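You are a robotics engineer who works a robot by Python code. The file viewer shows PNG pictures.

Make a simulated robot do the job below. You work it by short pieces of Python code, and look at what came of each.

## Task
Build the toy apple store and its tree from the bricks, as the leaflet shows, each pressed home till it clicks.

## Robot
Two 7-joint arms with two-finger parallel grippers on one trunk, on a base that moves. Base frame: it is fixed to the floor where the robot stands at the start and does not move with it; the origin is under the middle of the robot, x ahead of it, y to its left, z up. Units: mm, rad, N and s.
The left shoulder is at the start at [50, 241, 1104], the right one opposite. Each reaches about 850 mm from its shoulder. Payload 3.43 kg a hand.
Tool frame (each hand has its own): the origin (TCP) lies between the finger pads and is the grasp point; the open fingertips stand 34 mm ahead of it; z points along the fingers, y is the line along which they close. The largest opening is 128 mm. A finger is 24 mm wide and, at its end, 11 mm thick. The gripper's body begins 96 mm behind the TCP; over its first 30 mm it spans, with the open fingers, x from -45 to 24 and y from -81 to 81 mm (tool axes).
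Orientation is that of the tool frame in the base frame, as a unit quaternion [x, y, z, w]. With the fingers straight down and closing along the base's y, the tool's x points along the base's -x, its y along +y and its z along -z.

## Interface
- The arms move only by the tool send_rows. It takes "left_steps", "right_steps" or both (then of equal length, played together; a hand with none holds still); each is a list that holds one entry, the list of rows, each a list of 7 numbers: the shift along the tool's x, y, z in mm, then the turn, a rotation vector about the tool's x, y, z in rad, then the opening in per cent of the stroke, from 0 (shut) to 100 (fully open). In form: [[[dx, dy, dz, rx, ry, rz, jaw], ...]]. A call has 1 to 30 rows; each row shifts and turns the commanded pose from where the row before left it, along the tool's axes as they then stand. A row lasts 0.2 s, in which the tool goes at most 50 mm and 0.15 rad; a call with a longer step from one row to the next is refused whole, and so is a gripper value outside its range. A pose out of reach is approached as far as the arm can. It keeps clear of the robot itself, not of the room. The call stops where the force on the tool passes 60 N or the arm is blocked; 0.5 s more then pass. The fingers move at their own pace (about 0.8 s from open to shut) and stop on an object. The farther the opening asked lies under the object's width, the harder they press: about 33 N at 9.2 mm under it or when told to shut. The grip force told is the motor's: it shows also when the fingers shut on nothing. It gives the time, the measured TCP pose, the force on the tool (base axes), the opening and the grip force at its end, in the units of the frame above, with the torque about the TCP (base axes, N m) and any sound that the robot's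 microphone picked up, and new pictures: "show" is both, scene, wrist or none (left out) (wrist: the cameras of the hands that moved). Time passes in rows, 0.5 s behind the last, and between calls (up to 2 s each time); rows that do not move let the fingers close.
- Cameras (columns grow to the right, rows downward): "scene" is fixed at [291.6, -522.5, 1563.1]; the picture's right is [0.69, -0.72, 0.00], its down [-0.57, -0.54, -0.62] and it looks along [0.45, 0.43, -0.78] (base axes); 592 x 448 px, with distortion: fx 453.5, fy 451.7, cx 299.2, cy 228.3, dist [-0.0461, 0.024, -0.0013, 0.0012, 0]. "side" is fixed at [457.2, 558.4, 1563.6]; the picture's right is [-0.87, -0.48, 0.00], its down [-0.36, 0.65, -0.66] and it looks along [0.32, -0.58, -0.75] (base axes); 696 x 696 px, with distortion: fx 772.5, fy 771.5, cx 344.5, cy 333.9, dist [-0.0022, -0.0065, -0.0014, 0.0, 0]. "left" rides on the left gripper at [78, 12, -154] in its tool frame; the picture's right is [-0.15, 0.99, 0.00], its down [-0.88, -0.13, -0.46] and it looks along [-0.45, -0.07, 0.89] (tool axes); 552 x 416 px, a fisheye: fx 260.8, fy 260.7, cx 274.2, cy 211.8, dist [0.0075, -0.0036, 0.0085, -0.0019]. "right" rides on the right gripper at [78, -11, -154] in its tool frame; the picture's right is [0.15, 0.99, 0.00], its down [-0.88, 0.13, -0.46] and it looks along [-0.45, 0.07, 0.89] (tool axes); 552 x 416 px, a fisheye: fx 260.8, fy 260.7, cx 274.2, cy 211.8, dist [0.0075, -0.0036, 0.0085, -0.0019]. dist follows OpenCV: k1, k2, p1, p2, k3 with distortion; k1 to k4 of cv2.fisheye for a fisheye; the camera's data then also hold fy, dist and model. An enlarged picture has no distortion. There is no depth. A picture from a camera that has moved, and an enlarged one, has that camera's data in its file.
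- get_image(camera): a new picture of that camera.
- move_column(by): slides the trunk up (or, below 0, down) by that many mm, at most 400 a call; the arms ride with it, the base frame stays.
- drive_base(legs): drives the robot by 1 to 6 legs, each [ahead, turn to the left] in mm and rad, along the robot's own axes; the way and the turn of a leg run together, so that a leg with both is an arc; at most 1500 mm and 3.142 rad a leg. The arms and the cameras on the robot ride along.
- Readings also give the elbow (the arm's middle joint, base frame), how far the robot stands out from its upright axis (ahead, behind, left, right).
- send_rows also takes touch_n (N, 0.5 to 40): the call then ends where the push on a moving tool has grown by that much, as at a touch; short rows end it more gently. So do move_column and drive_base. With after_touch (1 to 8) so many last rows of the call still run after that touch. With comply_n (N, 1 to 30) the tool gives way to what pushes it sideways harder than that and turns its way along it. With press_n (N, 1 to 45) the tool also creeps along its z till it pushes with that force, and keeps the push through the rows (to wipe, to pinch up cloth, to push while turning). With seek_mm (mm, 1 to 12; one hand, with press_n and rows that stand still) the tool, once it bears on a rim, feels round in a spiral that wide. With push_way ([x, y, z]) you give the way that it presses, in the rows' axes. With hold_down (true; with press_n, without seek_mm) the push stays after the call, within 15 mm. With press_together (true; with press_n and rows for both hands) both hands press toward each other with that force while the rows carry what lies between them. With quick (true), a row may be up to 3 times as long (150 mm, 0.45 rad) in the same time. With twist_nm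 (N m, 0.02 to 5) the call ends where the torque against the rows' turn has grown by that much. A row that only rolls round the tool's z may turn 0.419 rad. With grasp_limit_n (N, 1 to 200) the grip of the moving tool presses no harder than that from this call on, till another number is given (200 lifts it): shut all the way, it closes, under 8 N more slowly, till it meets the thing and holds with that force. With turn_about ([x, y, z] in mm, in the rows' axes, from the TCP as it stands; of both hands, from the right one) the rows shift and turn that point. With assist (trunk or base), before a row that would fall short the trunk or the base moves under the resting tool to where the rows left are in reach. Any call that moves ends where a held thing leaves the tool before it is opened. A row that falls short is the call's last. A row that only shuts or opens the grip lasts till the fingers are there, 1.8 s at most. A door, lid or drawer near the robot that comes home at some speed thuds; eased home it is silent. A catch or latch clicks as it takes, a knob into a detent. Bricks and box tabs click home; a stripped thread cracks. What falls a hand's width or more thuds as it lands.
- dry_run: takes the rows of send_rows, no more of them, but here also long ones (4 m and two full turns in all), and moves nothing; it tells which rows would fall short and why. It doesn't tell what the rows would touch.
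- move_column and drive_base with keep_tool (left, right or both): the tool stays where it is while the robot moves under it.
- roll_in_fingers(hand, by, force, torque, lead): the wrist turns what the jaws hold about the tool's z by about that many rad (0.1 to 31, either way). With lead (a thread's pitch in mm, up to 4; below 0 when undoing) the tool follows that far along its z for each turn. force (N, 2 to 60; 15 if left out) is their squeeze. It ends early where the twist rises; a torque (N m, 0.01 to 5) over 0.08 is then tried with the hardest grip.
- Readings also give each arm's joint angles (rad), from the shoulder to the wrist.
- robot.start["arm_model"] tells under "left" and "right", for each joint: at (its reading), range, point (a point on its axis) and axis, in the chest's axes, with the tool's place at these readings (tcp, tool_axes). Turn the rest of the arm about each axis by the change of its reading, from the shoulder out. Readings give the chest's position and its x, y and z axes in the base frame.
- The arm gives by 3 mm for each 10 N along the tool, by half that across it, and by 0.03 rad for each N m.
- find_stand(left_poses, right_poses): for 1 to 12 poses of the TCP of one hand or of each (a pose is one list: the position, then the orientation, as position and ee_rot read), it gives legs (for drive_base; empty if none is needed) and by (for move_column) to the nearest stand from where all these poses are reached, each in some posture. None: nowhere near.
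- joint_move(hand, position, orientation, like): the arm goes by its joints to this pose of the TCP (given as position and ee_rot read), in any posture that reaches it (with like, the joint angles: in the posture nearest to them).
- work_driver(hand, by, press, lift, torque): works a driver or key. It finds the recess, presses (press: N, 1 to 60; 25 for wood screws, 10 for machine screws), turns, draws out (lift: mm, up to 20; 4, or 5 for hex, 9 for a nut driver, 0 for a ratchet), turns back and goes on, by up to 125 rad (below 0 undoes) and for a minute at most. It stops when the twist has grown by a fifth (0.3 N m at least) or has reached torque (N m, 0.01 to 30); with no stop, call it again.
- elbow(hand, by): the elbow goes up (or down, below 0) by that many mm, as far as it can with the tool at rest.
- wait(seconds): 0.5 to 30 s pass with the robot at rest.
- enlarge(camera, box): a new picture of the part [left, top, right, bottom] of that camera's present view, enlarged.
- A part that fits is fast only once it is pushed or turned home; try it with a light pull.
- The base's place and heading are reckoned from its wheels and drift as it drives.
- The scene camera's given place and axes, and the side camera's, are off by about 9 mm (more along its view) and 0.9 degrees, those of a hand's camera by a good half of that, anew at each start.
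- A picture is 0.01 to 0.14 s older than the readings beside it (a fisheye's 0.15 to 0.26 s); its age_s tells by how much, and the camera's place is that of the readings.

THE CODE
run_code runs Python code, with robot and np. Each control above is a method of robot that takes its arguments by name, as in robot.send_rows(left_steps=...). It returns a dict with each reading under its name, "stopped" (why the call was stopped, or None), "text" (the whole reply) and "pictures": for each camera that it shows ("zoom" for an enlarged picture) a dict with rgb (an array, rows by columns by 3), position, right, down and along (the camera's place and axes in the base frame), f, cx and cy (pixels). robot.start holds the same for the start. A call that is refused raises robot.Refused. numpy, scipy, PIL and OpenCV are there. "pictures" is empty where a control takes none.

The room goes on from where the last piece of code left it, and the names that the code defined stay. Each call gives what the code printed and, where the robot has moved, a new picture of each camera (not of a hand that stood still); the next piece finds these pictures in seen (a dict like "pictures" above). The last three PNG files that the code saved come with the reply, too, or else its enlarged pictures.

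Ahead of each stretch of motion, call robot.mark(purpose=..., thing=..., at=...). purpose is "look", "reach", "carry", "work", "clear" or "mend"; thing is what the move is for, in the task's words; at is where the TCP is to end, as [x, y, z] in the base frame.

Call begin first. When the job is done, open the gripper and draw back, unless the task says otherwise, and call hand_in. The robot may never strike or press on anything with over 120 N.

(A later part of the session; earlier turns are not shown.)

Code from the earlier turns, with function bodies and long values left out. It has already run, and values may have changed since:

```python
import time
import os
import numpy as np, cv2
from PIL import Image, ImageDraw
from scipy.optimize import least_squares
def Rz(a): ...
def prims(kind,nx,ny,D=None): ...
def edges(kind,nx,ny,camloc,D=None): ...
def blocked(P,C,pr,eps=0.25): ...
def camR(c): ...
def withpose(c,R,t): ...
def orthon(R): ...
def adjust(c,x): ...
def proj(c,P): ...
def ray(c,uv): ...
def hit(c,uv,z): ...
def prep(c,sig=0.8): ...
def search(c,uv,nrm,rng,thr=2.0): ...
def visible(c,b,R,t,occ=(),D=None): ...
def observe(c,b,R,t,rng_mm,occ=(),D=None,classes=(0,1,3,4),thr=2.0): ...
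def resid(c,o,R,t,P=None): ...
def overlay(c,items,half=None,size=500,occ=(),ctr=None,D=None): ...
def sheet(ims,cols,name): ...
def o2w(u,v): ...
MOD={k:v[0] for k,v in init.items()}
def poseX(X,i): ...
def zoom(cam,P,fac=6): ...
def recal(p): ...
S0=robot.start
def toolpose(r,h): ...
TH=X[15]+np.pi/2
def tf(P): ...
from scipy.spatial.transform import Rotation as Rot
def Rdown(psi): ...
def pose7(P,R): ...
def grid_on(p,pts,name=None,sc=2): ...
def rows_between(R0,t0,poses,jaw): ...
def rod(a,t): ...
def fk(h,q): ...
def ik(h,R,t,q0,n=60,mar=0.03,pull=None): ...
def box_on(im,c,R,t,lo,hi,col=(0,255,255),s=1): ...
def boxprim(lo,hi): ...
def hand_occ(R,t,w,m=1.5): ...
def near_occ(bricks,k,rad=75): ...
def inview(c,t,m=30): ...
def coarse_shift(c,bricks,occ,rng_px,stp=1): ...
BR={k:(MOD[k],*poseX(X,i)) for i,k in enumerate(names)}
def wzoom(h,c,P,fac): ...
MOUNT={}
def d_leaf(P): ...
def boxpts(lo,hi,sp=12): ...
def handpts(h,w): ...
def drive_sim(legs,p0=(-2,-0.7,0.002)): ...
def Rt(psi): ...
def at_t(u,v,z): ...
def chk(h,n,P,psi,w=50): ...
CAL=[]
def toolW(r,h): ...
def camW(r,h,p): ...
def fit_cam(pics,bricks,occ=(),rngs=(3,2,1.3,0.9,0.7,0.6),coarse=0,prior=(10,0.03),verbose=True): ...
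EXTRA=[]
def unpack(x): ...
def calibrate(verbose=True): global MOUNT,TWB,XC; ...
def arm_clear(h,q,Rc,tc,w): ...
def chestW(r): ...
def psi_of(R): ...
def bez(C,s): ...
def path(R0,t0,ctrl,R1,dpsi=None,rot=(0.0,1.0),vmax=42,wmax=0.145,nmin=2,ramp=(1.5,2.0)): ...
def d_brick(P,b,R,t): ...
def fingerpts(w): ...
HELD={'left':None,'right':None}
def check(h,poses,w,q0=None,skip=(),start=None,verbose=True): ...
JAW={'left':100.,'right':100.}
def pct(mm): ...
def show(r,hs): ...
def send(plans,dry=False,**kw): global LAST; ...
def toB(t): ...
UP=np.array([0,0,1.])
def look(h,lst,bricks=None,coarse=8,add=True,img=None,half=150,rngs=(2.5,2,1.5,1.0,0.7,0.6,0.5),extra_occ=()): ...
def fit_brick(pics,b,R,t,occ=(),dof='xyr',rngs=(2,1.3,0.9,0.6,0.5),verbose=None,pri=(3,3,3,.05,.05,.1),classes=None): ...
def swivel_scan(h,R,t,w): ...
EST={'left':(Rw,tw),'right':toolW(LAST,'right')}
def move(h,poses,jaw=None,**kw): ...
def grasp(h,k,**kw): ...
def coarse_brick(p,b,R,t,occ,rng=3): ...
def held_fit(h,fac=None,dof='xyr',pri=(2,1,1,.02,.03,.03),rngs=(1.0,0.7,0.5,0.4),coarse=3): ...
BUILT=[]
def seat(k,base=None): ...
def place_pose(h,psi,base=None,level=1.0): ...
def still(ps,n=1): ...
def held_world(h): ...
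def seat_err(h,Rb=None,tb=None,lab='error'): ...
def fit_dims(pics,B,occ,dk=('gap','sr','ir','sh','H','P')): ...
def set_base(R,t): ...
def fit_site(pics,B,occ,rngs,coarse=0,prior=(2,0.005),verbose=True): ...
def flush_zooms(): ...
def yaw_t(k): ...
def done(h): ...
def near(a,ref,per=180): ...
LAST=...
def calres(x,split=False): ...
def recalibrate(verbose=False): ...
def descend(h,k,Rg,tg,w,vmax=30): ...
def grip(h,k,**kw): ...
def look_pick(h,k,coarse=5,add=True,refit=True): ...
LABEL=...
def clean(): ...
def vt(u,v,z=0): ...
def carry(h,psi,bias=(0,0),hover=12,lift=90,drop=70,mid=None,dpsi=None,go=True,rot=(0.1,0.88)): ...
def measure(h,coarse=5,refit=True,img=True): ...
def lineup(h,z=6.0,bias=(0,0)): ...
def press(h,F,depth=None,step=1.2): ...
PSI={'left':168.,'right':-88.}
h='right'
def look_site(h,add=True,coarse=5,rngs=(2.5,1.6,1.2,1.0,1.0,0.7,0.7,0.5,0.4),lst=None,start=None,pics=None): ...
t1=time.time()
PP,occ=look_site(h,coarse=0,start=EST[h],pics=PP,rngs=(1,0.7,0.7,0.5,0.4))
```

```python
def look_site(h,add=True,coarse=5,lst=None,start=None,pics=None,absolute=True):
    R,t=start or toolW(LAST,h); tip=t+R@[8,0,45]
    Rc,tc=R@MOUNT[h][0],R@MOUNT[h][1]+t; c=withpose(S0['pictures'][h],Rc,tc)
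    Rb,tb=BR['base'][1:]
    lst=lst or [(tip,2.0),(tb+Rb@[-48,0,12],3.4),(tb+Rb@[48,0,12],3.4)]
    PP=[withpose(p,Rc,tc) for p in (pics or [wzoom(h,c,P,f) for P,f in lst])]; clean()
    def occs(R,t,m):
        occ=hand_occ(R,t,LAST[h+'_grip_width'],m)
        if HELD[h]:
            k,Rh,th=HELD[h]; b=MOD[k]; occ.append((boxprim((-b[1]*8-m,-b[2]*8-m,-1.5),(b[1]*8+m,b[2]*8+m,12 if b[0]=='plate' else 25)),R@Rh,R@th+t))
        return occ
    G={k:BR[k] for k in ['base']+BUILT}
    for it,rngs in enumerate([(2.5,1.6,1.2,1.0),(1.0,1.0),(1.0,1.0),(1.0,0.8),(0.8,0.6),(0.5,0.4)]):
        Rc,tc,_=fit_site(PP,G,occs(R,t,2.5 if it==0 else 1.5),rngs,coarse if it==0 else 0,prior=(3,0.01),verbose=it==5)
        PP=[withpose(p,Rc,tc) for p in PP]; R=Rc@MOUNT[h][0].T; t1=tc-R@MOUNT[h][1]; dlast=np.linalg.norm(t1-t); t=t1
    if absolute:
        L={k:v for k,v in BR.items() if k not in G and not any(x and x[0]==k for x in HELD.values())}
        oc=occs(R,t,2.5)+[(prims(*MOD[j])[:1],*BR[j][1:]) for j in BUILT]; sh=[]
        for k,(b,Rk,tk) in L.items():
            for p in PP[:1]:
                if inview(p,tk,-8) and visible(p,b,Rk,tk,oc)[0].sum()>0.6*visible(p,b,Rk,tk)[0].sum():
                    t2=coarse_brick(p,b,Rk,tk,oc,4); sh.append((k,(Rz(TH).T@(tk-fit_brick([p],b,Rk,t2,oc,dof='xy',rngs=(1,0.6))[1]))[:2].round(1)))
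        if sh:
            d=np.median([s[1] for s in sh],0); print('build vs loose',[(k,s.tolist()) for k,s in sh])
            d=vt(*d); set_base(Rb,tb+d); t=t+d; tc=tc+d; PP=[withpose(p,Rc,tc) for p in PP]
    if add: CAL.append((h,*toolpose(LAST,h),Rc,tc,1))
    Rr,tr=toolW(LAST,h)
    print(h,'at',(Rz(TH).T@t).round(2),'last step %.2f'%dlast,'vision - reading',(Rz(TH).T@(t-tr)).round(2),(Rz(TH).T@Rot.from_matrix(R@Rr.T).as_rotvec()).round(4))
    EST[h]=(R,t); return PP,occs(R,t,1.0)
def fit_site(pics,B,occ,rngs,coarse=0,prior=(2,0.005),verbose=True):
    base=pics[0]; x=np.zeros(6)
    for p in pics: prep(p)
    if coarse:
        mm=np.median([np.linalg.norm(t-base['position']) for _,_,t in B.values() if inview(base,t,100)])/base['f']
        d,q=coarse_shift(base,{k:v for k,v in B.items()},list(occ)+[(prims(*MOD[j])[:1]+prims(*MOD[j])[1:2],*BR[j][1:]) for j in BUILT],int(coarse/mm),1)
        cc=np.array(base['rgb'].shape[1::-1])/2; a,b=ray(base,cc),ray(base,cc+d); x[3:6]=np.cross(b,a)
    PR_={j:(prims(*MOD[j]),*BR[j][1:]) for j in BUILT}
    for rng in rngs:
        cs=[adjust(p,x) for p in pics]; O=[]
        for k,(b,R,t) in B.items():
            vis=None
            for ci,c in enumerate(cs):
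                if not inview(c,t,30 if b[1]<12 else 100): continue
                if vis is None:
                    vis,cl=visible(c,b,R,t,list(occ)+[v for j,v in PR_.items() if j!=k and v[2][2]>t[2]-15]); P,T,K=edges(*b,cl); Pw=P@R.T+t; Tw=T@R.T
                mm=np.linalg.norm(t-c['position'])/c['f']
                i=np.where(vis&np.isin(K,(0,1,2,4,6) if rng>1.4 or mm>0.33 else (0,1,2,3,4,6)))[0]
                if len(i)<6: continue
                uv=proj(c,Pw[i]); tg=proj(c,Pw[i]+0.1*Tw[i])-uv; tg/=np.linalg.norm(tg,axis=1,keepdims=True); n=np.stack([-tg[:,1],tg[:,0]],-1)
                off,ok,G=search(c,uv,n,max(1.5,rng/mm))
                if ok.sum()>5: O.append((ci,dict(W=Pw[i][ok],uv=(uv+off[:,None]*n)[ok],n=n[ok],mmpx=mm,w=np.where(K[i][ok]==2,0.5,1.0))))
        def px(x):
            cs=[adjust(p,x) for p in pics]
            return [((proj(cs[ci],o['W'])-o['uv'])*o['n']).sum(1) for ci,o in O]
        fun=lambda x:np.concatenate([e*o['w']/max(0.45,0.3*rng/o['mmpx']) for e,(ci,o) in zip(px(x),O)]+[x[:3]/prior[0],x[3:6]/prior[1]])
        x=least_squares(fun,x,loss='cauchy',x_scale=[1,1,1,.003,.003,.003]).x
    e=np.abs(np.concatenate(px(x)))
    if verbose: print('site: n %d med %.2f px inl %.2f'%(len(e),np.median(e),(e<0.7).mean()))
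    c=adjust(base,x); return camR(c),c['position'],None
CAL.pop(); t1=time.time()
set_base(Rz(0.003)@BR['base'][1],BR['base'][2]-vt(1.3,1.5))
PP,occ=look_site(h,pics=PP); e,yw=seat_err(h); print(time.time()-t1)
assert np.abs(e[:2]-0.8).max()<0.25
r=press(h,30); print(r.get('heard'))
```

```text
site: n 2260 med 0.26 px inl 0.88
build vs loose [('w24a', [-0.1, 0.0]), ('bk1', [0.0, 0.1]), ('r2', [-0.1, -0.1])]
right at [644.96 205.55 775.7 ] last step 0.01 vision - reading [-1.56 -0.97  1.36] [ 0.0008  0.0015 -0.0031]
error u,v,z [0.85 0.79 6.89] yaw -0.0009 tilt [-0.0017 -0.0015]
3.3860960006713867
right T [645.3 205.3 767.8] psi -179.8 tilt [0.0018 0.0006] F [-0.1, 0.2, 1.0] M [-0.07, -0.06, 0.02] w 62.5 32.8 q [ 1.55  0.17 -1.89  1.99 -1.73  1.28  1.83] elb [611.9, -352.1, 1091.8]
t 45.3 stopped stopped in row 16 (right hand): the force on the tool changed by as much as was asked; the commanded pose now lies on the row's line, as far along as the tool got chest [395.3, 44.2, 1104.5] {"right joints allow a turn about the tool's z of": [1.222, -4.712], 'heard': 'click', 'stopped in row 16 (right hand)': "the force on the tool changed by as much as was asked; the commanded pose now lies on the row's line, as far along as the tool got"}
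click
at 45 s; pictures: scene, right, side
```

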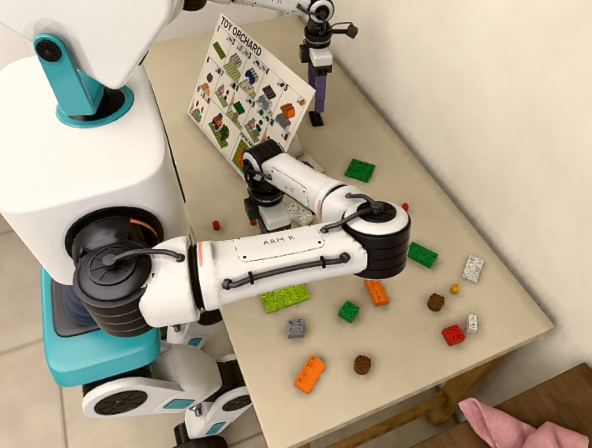

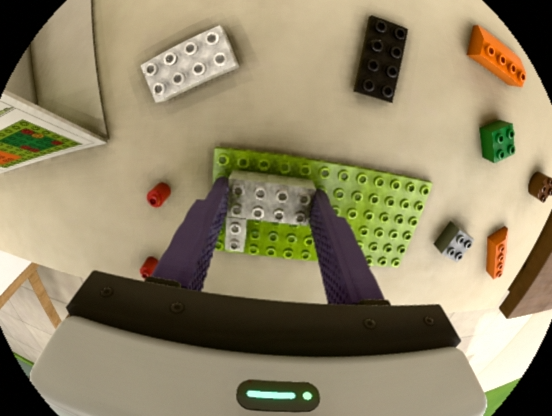

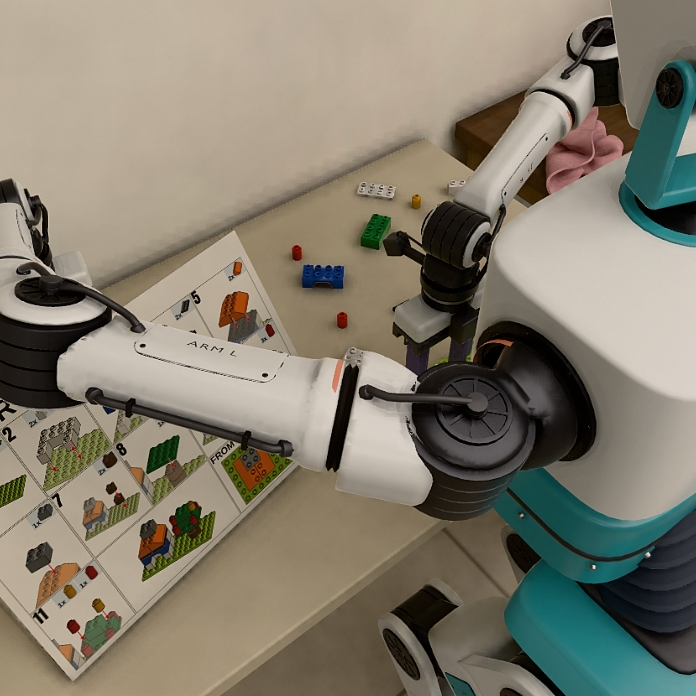

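```python
def verify(h):
    k=HELD[h][0]; b=MOD[k]; PP,occ=look_site(h,coarse=3); R,t=EST[h]; Rs,ts=seat(k); Rb,tb=held_world(h)
    seat_err(h,lab='by the hand:')
    p=wzoom(h,withpose(S0['pictures'][h],camR(PP[0]),PP[0]['position']),ts+UP*12,6 if b[1]<=2 else 4.3); clean(); p=withpose(p,camR(PP[0]),PP[0]['position'])
    oc=hand_occ(R,t,LAST[h+'_grip_width']+2.5,0.1)+[(prims(*MOD[j]),*BR[j][1:]) for j in BUILT if BR[j][2][2]>ts[2]-2]
    R2,t2=fit_brick([p],b,Rs,ts,oc,dof='xyz' if b[2]==1 else 'xyzabr',verbose='from the seat, free',rngs=(0.8,0.6,0.4))
    R3,t3=fit_brick([p],b,Rs,ts,oc,dof='z',verbose='height only',rngs=(0.8,0.6,0.4))
    sheet([overlay(p,[(b,Rs,ts)],half=22 if b[1]==1 else (30 if b[1]<=2 else 46),size=600,occ=oc)],1,'a.png')
    return t3[2]-ts[2]
def release(h,w):
    k=HELD[h][0]; robot.mark(purpose='clear',thing=LABEL[k],at=toB(EST[h][1]))
    r=move(h,[EST[h]],pct(w)); assert r[h+'_grip_width']>w-2.5; done(h); return r
GZ={'plate':34.9,'brick':42.0,'arch':42.0,'slope':37.5,'round':42.0}
GR={}
def plan_reach(h,k,psi,w,hover=45,lift=80,drop=60,mid=None,dx=0.,gz=None,Rg=None,tg=None,rot=(0.12,0.9)):
    Rg=Rt(psi) if Rg is None else Rg
    if tg is None: tg=BR[k][2]+UP*(gz or GZ[MOD[k][0]])-Rg@[dx,0,0]
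    GR[h]=(k,Rg,tg,w,psi); R0,t0=EST[h]; te=tg+UP*hover
    ps=still(path(R0,t0,[t0+UP*lift*0.7,t0+UP*lift]+(mid or [])+[te+UP*drop,te],Rg,dpsi=psi-near(psi_of(R0),PSI[h],360),rot=rot,ramp=(2,2.5)),0)
    n=len(ps); w0=JAW[h]*1.28
    if abs(w-w0)<4: w=w0; GR[h]=(k,Rg,tg,w,psi)
    jaws=[w0 if i<4 else w for i in range(n)]
    c=check(h,ps,jaws,start=EST[h]); return ps,[pct(j) for j in jaws],c
def reach(h,k,psi,w,**kw):
    ps,jaws,c=plan_reach(h,k,psi,w,**kw); ok=send({h:(ps,jaws,EST[h])},dry=True)
    assert ok and c['arm']>18 and c['hand']>20 and c['fing']>0.8
    robot.mark(purpose='reach',thing=LABEL[k],at=toB(GR[h][2]))
    r=move(h,still(ps),jaws+jaws[-1:]); PSI[h]=psi; return r
def pick(h,tol=(2.5,2.0,1.6)):
    k,Rg,tg,w,psi=GR[h]
    PP,occ=look_pick(h,k)
    robot.mark(purpose='reach',thing=LABEL[k],at=toB(tg))
    descend(h,k,Rg,tg,w,vmax=20)
    PP,occ=look_pick(h,k,coarse=3,refit=False); e=Rg.T@(tg-EST[h][1]); print('to go in tool axes',e.round(2))
    assert all(abs(e)<tol), e
    r=grip(h,k); im,p=held_fit(h,dof='xy' if MOD[k][2]==1 else 'xyr'); sheet([im],1,'a.png'); return r
dz=verify(h); assert abs(dz)<0.5
release(h,73)
r=reach(h,'w12a',near(yaw_t('w12a'),-125),27,dx=0)
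k,Rg,tg,w,psi=GR[h]
for dx in (-3,0,3): print(dx,d_brick(fingerpts(27)@Rg.T+tg-Rg@[dx,0,0],*BR['red22']).min())
```

```text
site: n 1922 med 0.24 px inl 0.92
build vs loose [('w24a', [0.8, 0.7]), ('bk1', [0.8, 0.7]), ('r2', [0.6, 0.7])]
right at [644.82 205.55 768.78] last step 0.01 vision - reading [-0.46  0.21  0.94] [-0.0011 -0.0001 -0.0018]
by the hand: u,v,z [-0.02  0.01 -0.03] yaw 0.0004 tilt [-0.0033  0.0004]
from the seat, free n 330 med 0.052 inl 0.98 shift(T) [-0.03  0.02  0.16] [ 0.0004 -0.0001 -0.0004]
height only n 329 med 0.053 inl 0.98 shift(T) [0.   0.   0.21] [0. 0. 0.]
right T [645.4 205.2 767.8] psi -179.9 tilt [-0.0013  0.0053] F [0.7, -0.1, 0.5] M [-0.01, 0.01, -0.02] w 73.2 0.0 q [ 1.55  0.17 -1.89  1.99 -1.73  1.28  1.82] elb [611.9, -352.1, 1091.8]
t 46.0 stopped None chest [395.2, 44.2, 1104.7] {'left_mean force': [-0.27, -0.19, -0.08], 'right_mean force': [-0.13, 0.24, 0.35], "right joints allow a turn about the tool's z of": [1.222, -4.712]}
right rows 15 ik err 0.0 leaflet: hand 100 arm 178 fingers (4.5, 'w24b', 0) held (999, '') end q [ 1.56  0.55 -1.79  0.88 -1.43  1.39 -0.67] elbow z 1098
dry: every row is in reach
right T [ 951.8 -119.8  804.3] psi -124.9 tilt [-0.0067  0.0096] F [-0.8, 0.0, 0.1] M [0.0, -0.04, -0.02] w 26.9 0.0 q [ 1.54  0.54 -1.77  0.86 -1.44  1.4  -0.68] elb [536.6, -441.0, 1089.6]
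t 49.4 stopped None chest [395.4, 44.4, 1101.8] {"right joints allow a turn about the tool's z of": [3.665, -2.269]}
-3 6.232182105219935
0 4.666762806090358
3 3.1013435069607818
at 49 s; pictures: scene, right, side, a.png
```

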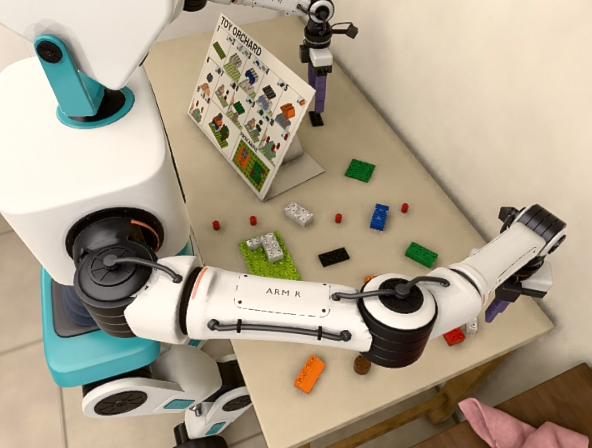

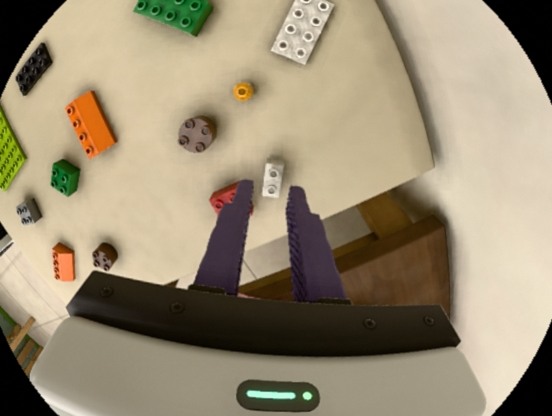

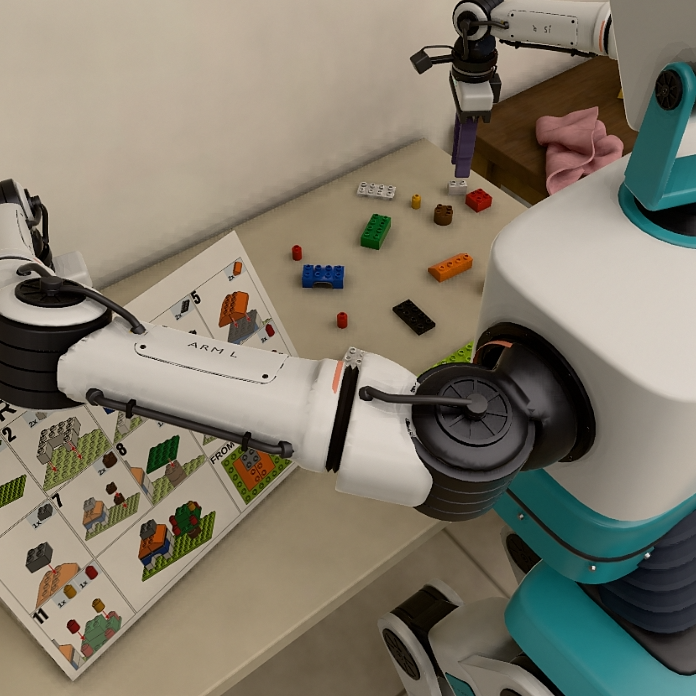

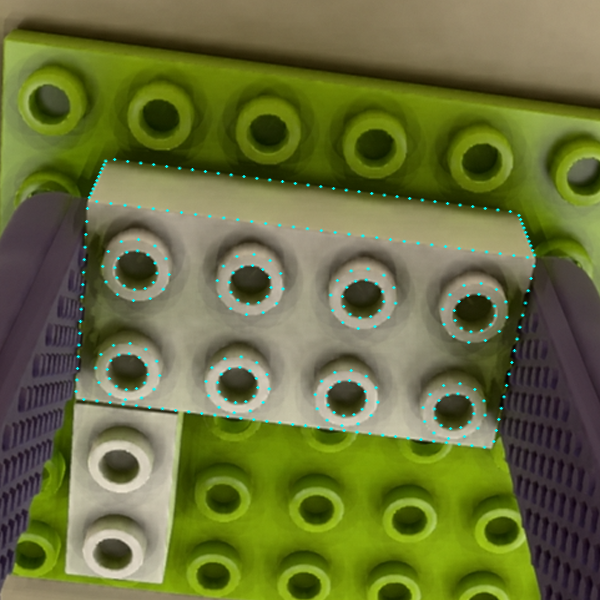

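```python
r=pick(h)
```

```text
coarse [ 1.3 -1.3] 1.68
fit_cam n 3493 med px 0.32 inl 0.79 dx [-1.29  0.28  2.86] [ 0.0005 -0.0003  0.002 ]
right vision - reading [-1.14 -0.26  2.81] [ 0.0006 -0.0001  0.002 ]
w12a n 151 med 0.041 inl 0.99 shift(T) [-0.02 -0.02  0.  ] [0.     0.     0.0032]
right at [ 950.71 -120.09  807.11] w12a in tool [ 1.3   1.83 85.93] ['br1', 'wpl', 'yel', 'or1']
right rows 6 ik err 0.0 leaflet: hand 425 arm 461 fingers (4.6, 'red22', 2) held (999, '') end q [ 1.47  0.52 -1.78  0.82 -1.46  1.32 -0.69] elbow z 1071
right T [ 953.1 -120.5  762. ] psi -124.4 tilt [ 0.0059 -0.0056] F [0.0, -0.2, -0.5] M [0.01, -0.01, -0.02] w 26.9 0.0 q [ 1.46  0.52 -1.78  0.81 -1.46  1.31 -0.7 ] elb [540.8, -435.4, 1067.0]
t 50.6 stopped None chest [395.4, 44.4, 1101.8] {"right joints allow a turn about the tool's z of": [3.665, -2.269]}
coarse [-0.5 -0.5] 1.55
fit_cam n 2759 med px 0.30 inl 0.81 dx [-0.08 -0.23  0.59] [-0.0003 -0.0001  0.0031]
right vision - reading [ 0.27 -0.39  0.6 ] [-0.0002 -0.0002  0.0031]
right at [ 953.36 -120.85  762.6 ] w12a in tool [ 0.34 -2.14 41.42] ['br1', 'yel', 'or1', 'g22']
to go in tool axes [ 0.41 -1.8  -0.56]
right T [ 953.  -120.5  761.8] psi -124.4 tilt [ 0.0059 -0.0056] F [0.2, -0.9, 0.5] M [0.01, 0.0, 0.0] w 14.6 32.5 q [ 1.46  0.52 -1.78  0.81 -1.46  1.31 -0.7 ] elb [540.8, -435.4, 1067.0]
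t 51.4 stopped None chest [395.4, 44.4, 1101.8] {'left_mean force': [-0.11, 0.07, 0.16], 'right_mean force': [0.17, 0.15, -0.21], "right joints allow a turn about the tool's z of": [3.665, -2.269]}
fit_cam n 2471 med px 0.30 inl 0.83 dx [-0.15  0.13 -0.16] [-0.0007 -0.0006  0.0032]
right vision - reading [ 0.18 -0.12 -0.16] [-0.0004 -0.0009  0.0032]
right at [ 953.18 -120.62  761.63] w12a in tool [ 0.24 -1.88 40.46] ['br1', 'yel', 'or1', 'g22']
held n 116 med 0.092 inl 0.91 shift(T) [0.05 0.07 0.  ] [0. 0. 0.]
  (6 dof) n 116 med 0.074 inl 0.91 shift(T) [0.16 0.3  0.67] [0.0027 0.0036 0.0021]
in tool [ 0.11 -0.27 40.47] z axis [ 0.0022  0.0088 -1.    ] yaw -179.70
at 51 s; pictures: scene, right, side, a.png
```

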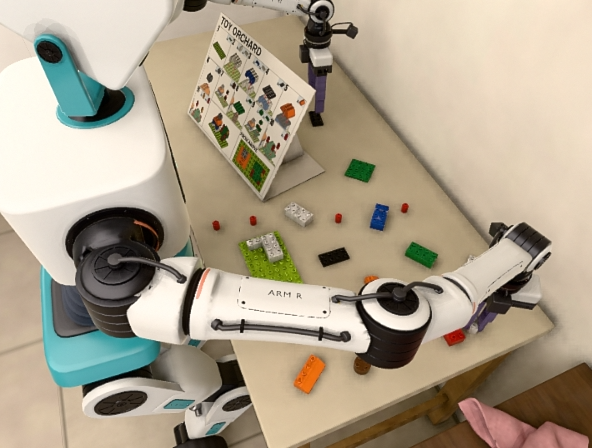

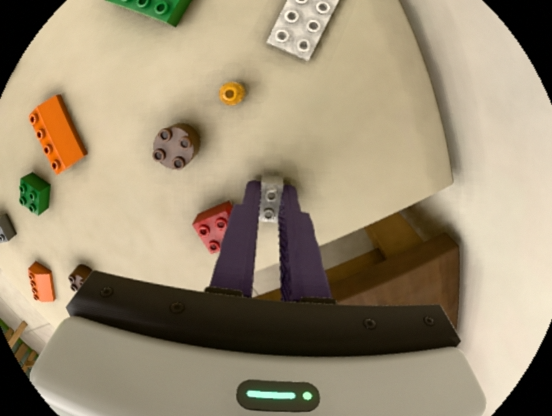

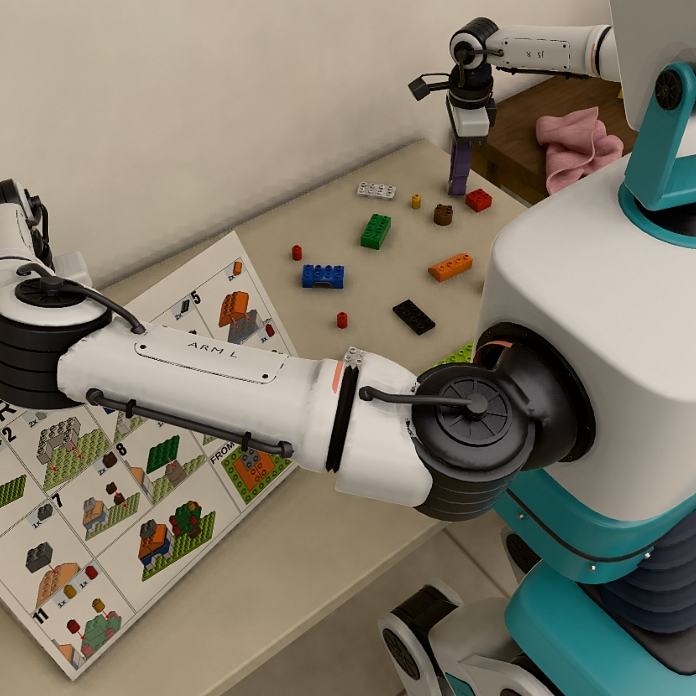

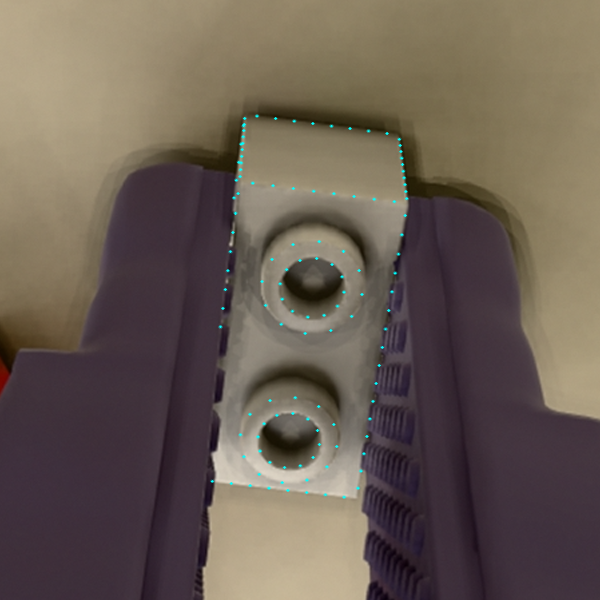

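```python
def square_up(h):
    k,Rh,th=HELD[h]; b=MOD[k]
    z=Rh[:,2].copy(); z[1]=0; z/=np.linalg.norm(z)
    yw=np.arctan2(Rh[1,0],Rh[0,0])
    if b[0]!='round': yw=np.round(yw/(np.pi/2))*np.pi/2
    x=np.array([np.cos(yw),np.sin(yw),0]); x-=z*(x@z); x/=np.linalg.norm(x)
    th=th.copy(); th[1]=0; HELD[h]=(k,np.stack([x,np.cross(z,x),z],1),th)
def grip(h,k,**kw):
    R,t=EST[h]; r=move(h,[(R,t)],0.,**kw)
    HELD[h]=(k,R.T@BR[k][1],R.T@(BR[k][2]-t))
    PP,occ=look_pick(h,k,coarse=0,refit=False); R,t=EST[h]
    HELD[h]=(k,R.T@BR[k][1],R.T@(BR[k][2]-t)); square_up(h); return r
square_up(h); im,p=held_fit(h,dof='xy',coarse=0); Image.fromarray(im).save('b.png')
r=carry(h,-180,bias=(-6,0))
e=measure(h)
```

```text
held n 122 med 0.102 inl 0.89 shift(T) [-0.05  0.06  0.  ] [0. 0. 0.]
  (6 dof) n 120 med 0.069 inl 0.93 shift(T) [0.07 0.24 0.52] [ 0.0081  0.0108 -0.0025]
in tool [ 0.13 -0.08 40.47] z axis [ 0.0022 -0.     -1.    ] yaw 180.00
right rows 17 ik err 0.0 leaflet: hand 160 arm 217 fingers (10.3, 'w24b', 15) held (6.5, 'w24b', 14) end q [ 1.55  0.23 -1.88  2.17 -1.77  1.32  1.95] elbow z 1092
dry: every row is in reach
right T [609.7 182.6 781.1] psi -179.8 tilt [-0.0045 -0.0001] F [0.6, 1.3, -0.3] M [0.04, 0.01, 0.04] w 14.6 33.0 q [ 1.57  0.22 -1.89  2.15 -1.75  1.31  1.94] elb [601.7, -364.8, 1094.4]
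t 55.0 stopped None chest [394.5, 43.4, 1103.4] {"right joints allow a turn about the tool's z of": [1.047, -4.887]}
site: n 3592 med 0.24 px inl 0.91
build vs loose [('r1', [-0.0, -0.4]), ('r2', [-0.3, -0.2])]
right at [609.36 182.65 782.06] last step 0.01 vision - reading [-0.31  0.09  0.92] [-0.004   0.0007 -0.0013]
held n 131 med 0.120 inl 0.82 shift(T) [-0.01 -0.1   0.  ] [0. 0. 0.]
  (6 dof) n 149 med 0.072 inl 0.93 shift(T) [ 0.38 -0.04  0.68] [ 0.0017 -0.0109  0.0193]
in tool [1.200e-01 1.000e-02 4.047e+01] z axis [ 0.0022 -0.     -1.    ] yaw 180.00
error u,v,z [-3.84  1.19 14.03] yaw -0.0006 tilt [0.0069 0.0059]
at 55 s; pictures: scene, right, side, b.png, a.png
```

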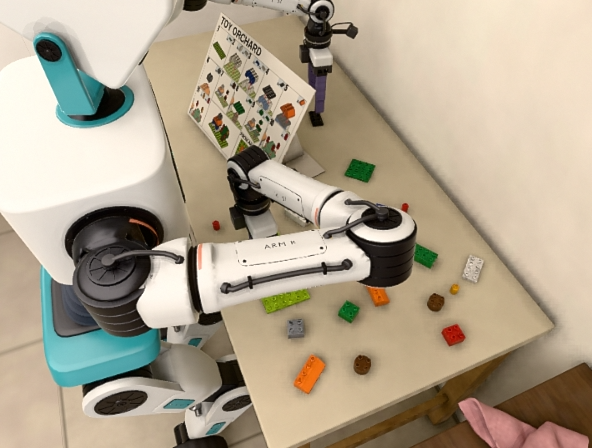

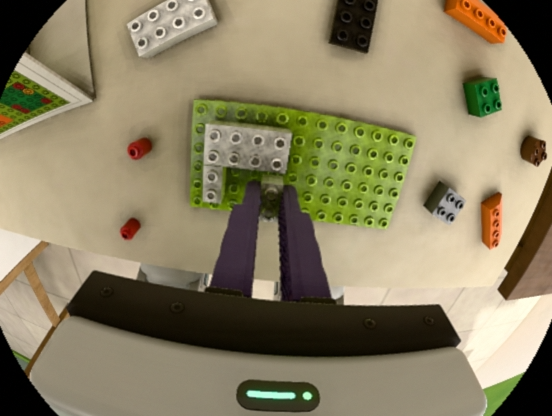

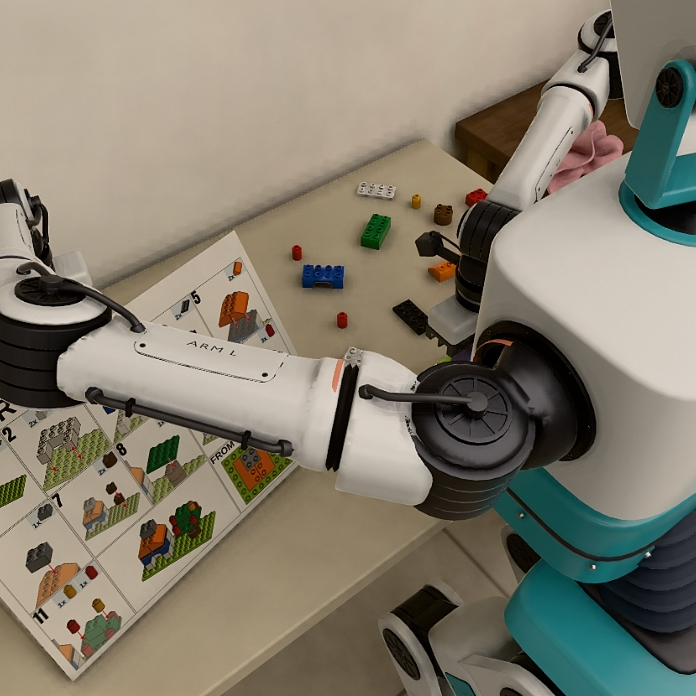

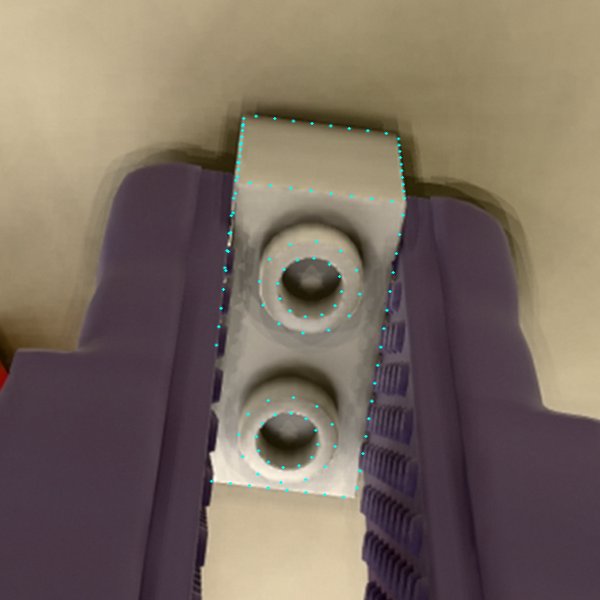

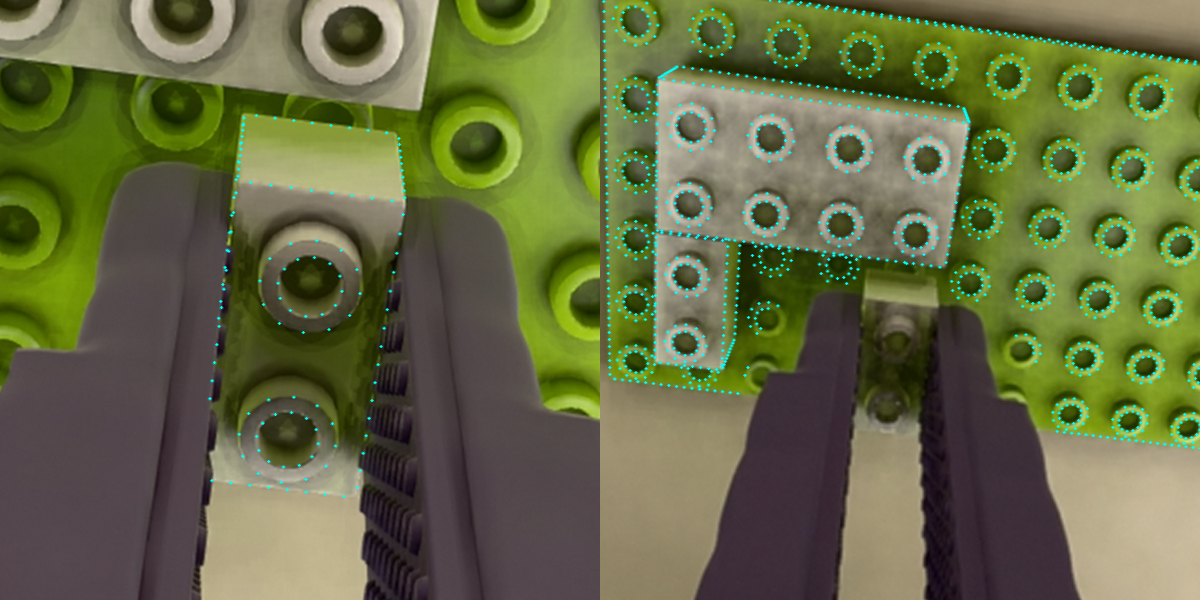

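```python
def lineup(h,z=6.0,bias=(0,0),gain=0.6):
    k,Rh,th=HELD[h]; Rp,tp=place_pose(h,PSI[h]); R0,t0=EST[h]
    Rn=Rot.from_rotvec(Rot.from_matrix(Rp@R0.T).as_rotvec()*[gain,gain,1]).as_matrix()@R0
    te=seat(k)[1]-Rn@th+vt(*bias,z); mid=te.copy(); mid[2]=(t0[2]+te[2])/2
    ps=still(path(R0,t0,[mid,te],Rn,vmax=6,ramp=(1,2)),1)
    robot.mark(purpose='carry',thing=LABEL[k],at=toB(tp))
    return move(h,ps)
def press(h,F,depth=None,step=1.3):
    k,Rh,th=HELD[h]; R0,t0=EST[h]; tp=seat(k)[1]-R0@th
    depth=depth or (t0[2]-tp[2])+F*0.4+3
    n=min(30,int(np.ceil(depth/step)))
    ps=[(R0,t0+(tp-t0)*[1,1,0]-UP*depth*(i-0.6)/n) for i in range(1,n+1)]
    robot.mark(purpose='work',thing=LABEL[k],at=toB(tp))
    r=move(h,ps,touch_n=F); print('HEARD',r.get('heard')); return r
r=lineup(h,z=6.5,bias=(-0.3,0))
e,yw=measure(h,coarse=3,refit=False)
assert np.hypot(*e[:2])<1.15 and abs(yw)<0.02
r=press(h,16)
dz=verify(h)
```

```text
right T [613.2 181.2 773.7] psi -179.8 tilt [0.0026 0.0045] F [-0.4, -0.4, 1.1] M [0.01, -0.03, -0.04] w 14.6 32.8 q [ 1.55  0.23 -1.9   2.15 -1.78  1.3   1.93] elb [601.0, -370.5, 1091.6]
t 56.0 stopped None chest [394.5, 43.4, 1103.4] {"right joints allow a turn about the tool's z of": [1.047, -4.887]}
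site: n 3445 med 0.24 px inl 0.90
build vs loose [('r1', [0.1, -0.0]), ('r2', [-0.1, 0.1])]
right at [611.39 181.4  774.1 ] last step 0.01 vision - reading [-1.79  0.16  0.37] [-0.0036  0.0016 -0.0005]
error u,v,z [-1.66  0.19  6.07] yaw 0.0002 tilt [ 0.0031 -0.0016]
Traceback (most recent call last):
  File "code52", line 18, in <module>
    assert np.hypot(*e[:2])<1.15 and abs(yw)<0.02
           ^^^^^^^^^^^^^^^^^^^^^^^^^^^^^^^^^^^^^^
AssertionError
at 56 s; pictures: scene, right, side, a.png
```

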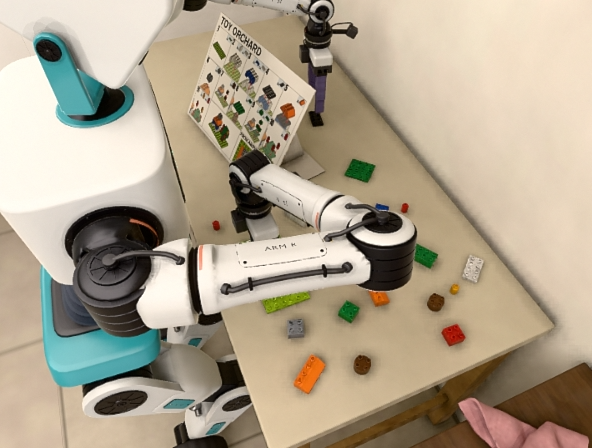

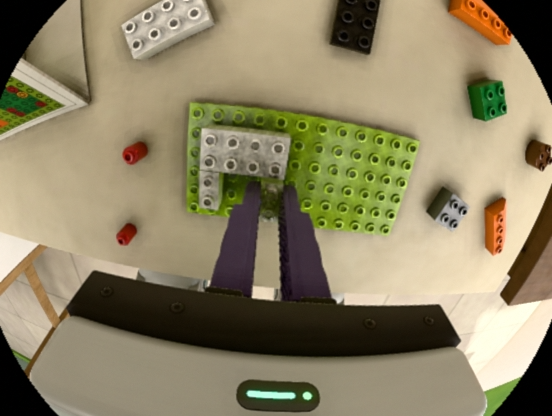

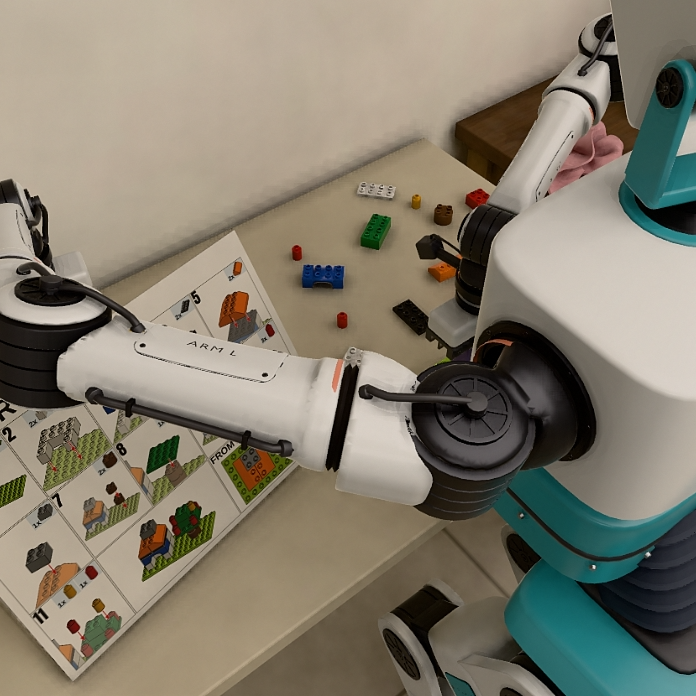

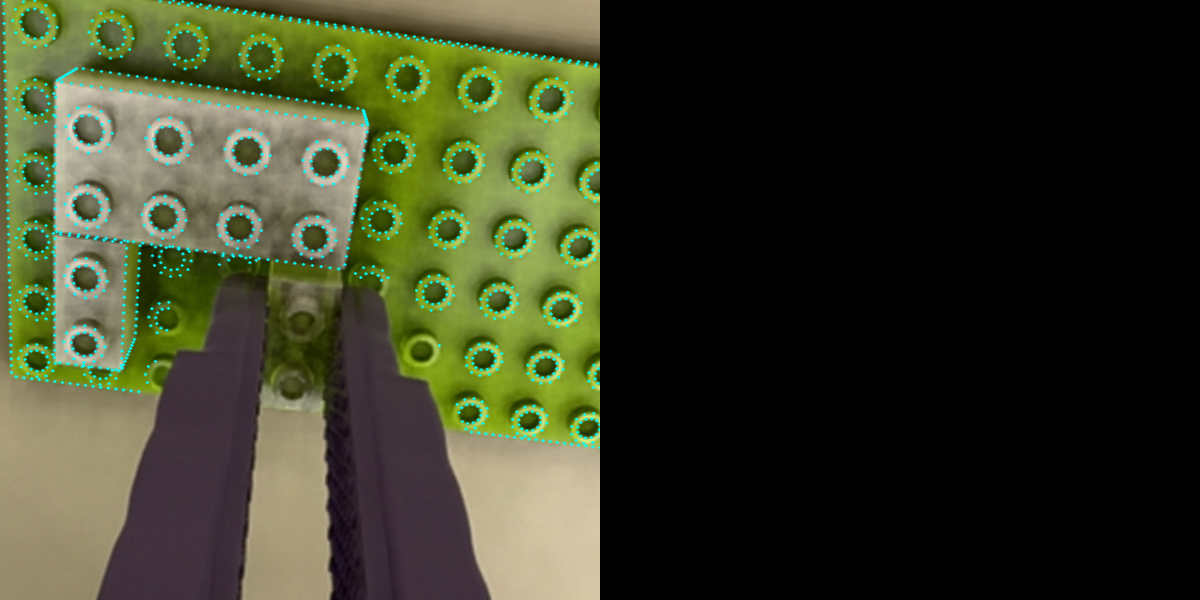

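```python
def nudge(h,bias=(0,0),z=5.8):
    k,Rh,th=HELD[h]; R0,t0=EST[h]; te=seat(k)[1]-R0@th+vt(*bias,z)
    robot.mark(purpose='carry',thing=LABEL[k],at=toB(te-UP*z))
    return move(h,still([(R0,te)],1))
r=nudge(h,bias=(-0.2,0))
e,yw=measure(h,coarse=3,refit=False)
assert np.hypot(*e[:2])<1.15 and abs(yw)<0.02
r=press(h,16)
dz=verify(h)
```

```text
right T [614.4 181.7 773.2] psi -179.9 tilt [0.0026 0.0045] F [-0.4, 0.6, -0.2] M [0.02, 0.0, 0.0] w 14.6 33.3 q [ 1.55  0.23 -1.9   2.14 -1.78  1.3   1.93] elb [601.0, -370.5, 1091.6]
t 56.5 stopped None chest [394.5, 43.4, 1103.4] {"right joints allow a turn about the tool's z of": [1.047, -4.887]}
site: n 3438 med 0.24 px inl 0.91
build vs loose [('r1', [-0.1, -0.0]), ('r2', [-0.2, 0.1])]
right at [611.26 181.42 773.94] last step 0.01 vision - reading [-3.11 -0.33  0.7 ] [-0.0039  0.0009  0.0012]
error u,v,z [-1.61  0.16  5.91] yaw 0.0000 tilt [ 0.0025 -0.0013]
Traceback (most recent call last):
  File "code53", line 8, in <module>
    assert np.hypot(*e[:2])<1.15 and abs(yw)<0.02
           ^^^^^^^^^^^^^^^^^^^^^^^^^^^^^^^^^^^^^^
AssertionError
at 57 s; pictures: scene, side, a.png
```

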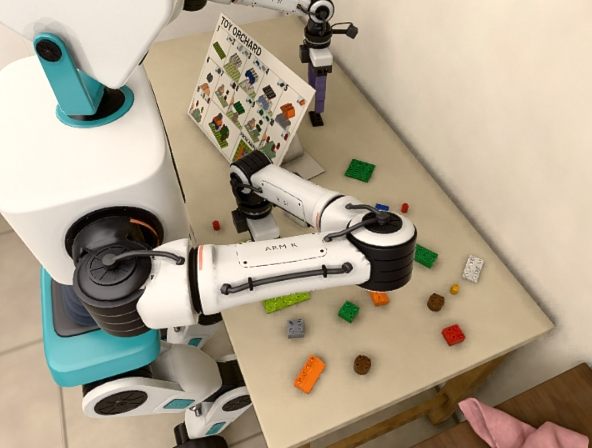

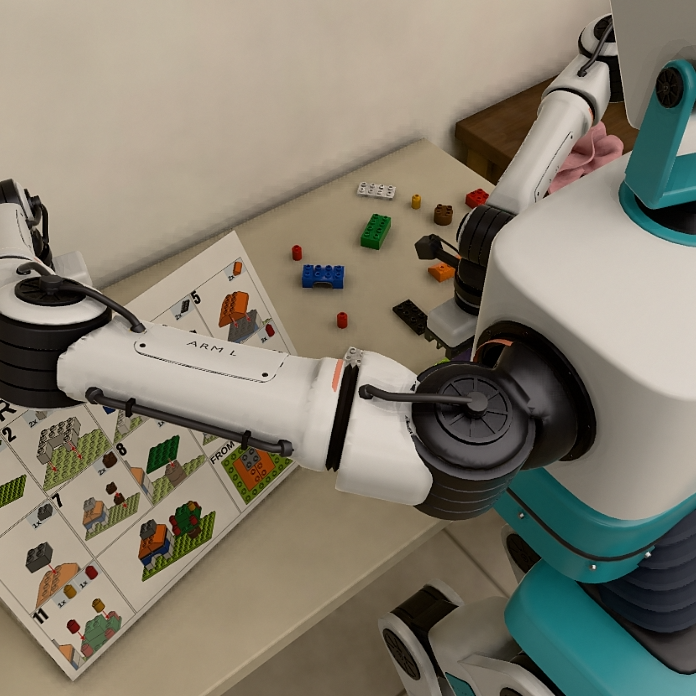

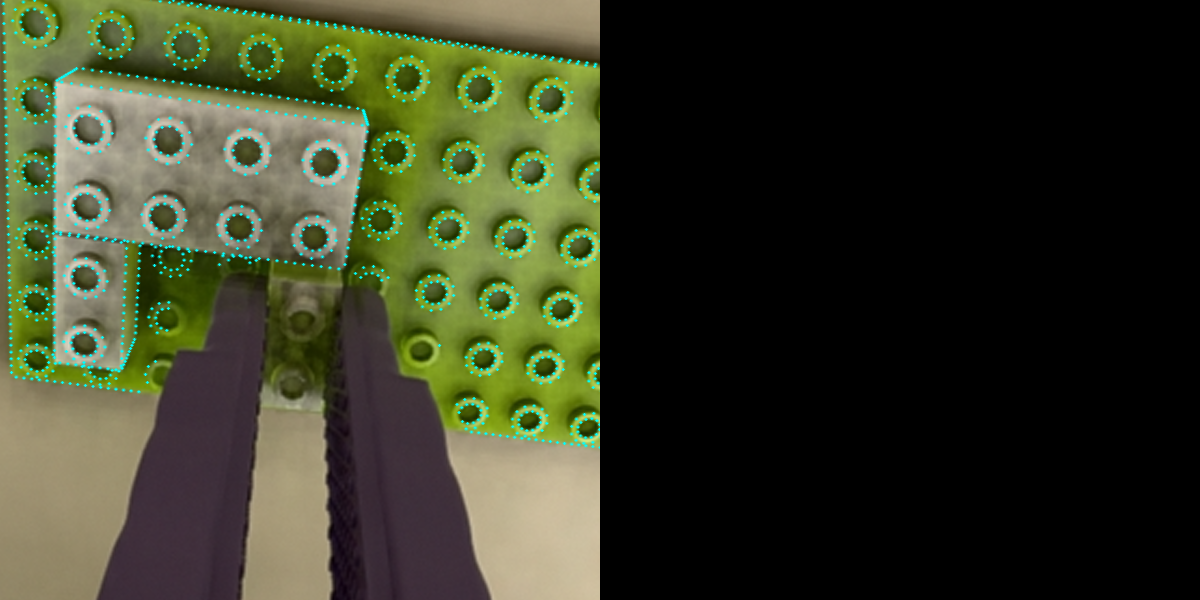

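```python
g=robot.get_image(camera='right'); print(g['text'][:200], g['pictures']['right']['age_s'])
CAL.pop()
e,yw=measure(h,coarse=3,refit=False)
if abs(e[0]+1.61)<0.15:
    LAST=robot.wait(seconds=0.5); show(LAST,[h]); CAL.pop()
    e,yw=measure(h,coarse=3,refit=False)
```

```text
taken 0.171
site: n 3444 med 0.23 px inl 0.91
build vs loose [('r1', [0.1, -0.1]), ('r2', [0.0, 0.0])]
right at [611.31 181.31 773.97] last step 0.00 vision - reading [-3.06 -0.44  0.73] [-0.0033  0.0011  0.0013]
error u,v,z [-1.62  0.11  5.93] yaw 0.0001 tilt [ 0.0027 -0.0019]
right T [614.1 181.9 773.2] psi -179.8 tilt [0.0026 0.0045] F [0.7, 0.9, 0.1] M [0.0, -0.01, 0.02] w 14.6 33.0 q [ 1.55  0.23 -1.9   2.14 -1.78  1.3   1.93] elb [601.0, -370.5, 1091.6]
t 57.0 stopped None chest [394.5, 43.4, 1103.4] {'left_mean force': [0.22, 0.39, -0.14], 'right_mean force': [0.11, 0.32, -0.19]}
site: n 3420 med 0.24 px inl 0.90
build vs loose [('r1', [-0.1, 0.0]), ('r2', [-0.1, 0.1])]
right at [612.49 181.88 772.89] last step 0.01 vision - reading [-1.62  0.03 -0.35] [-0.0039  0.0009 -0.0011]
error u,v,z [-0.33  0.62  4.86] yaw -0.0004 tilt [ 0.0024 -0.0013]
at 57 s; pictures: scene, side, a.png
```

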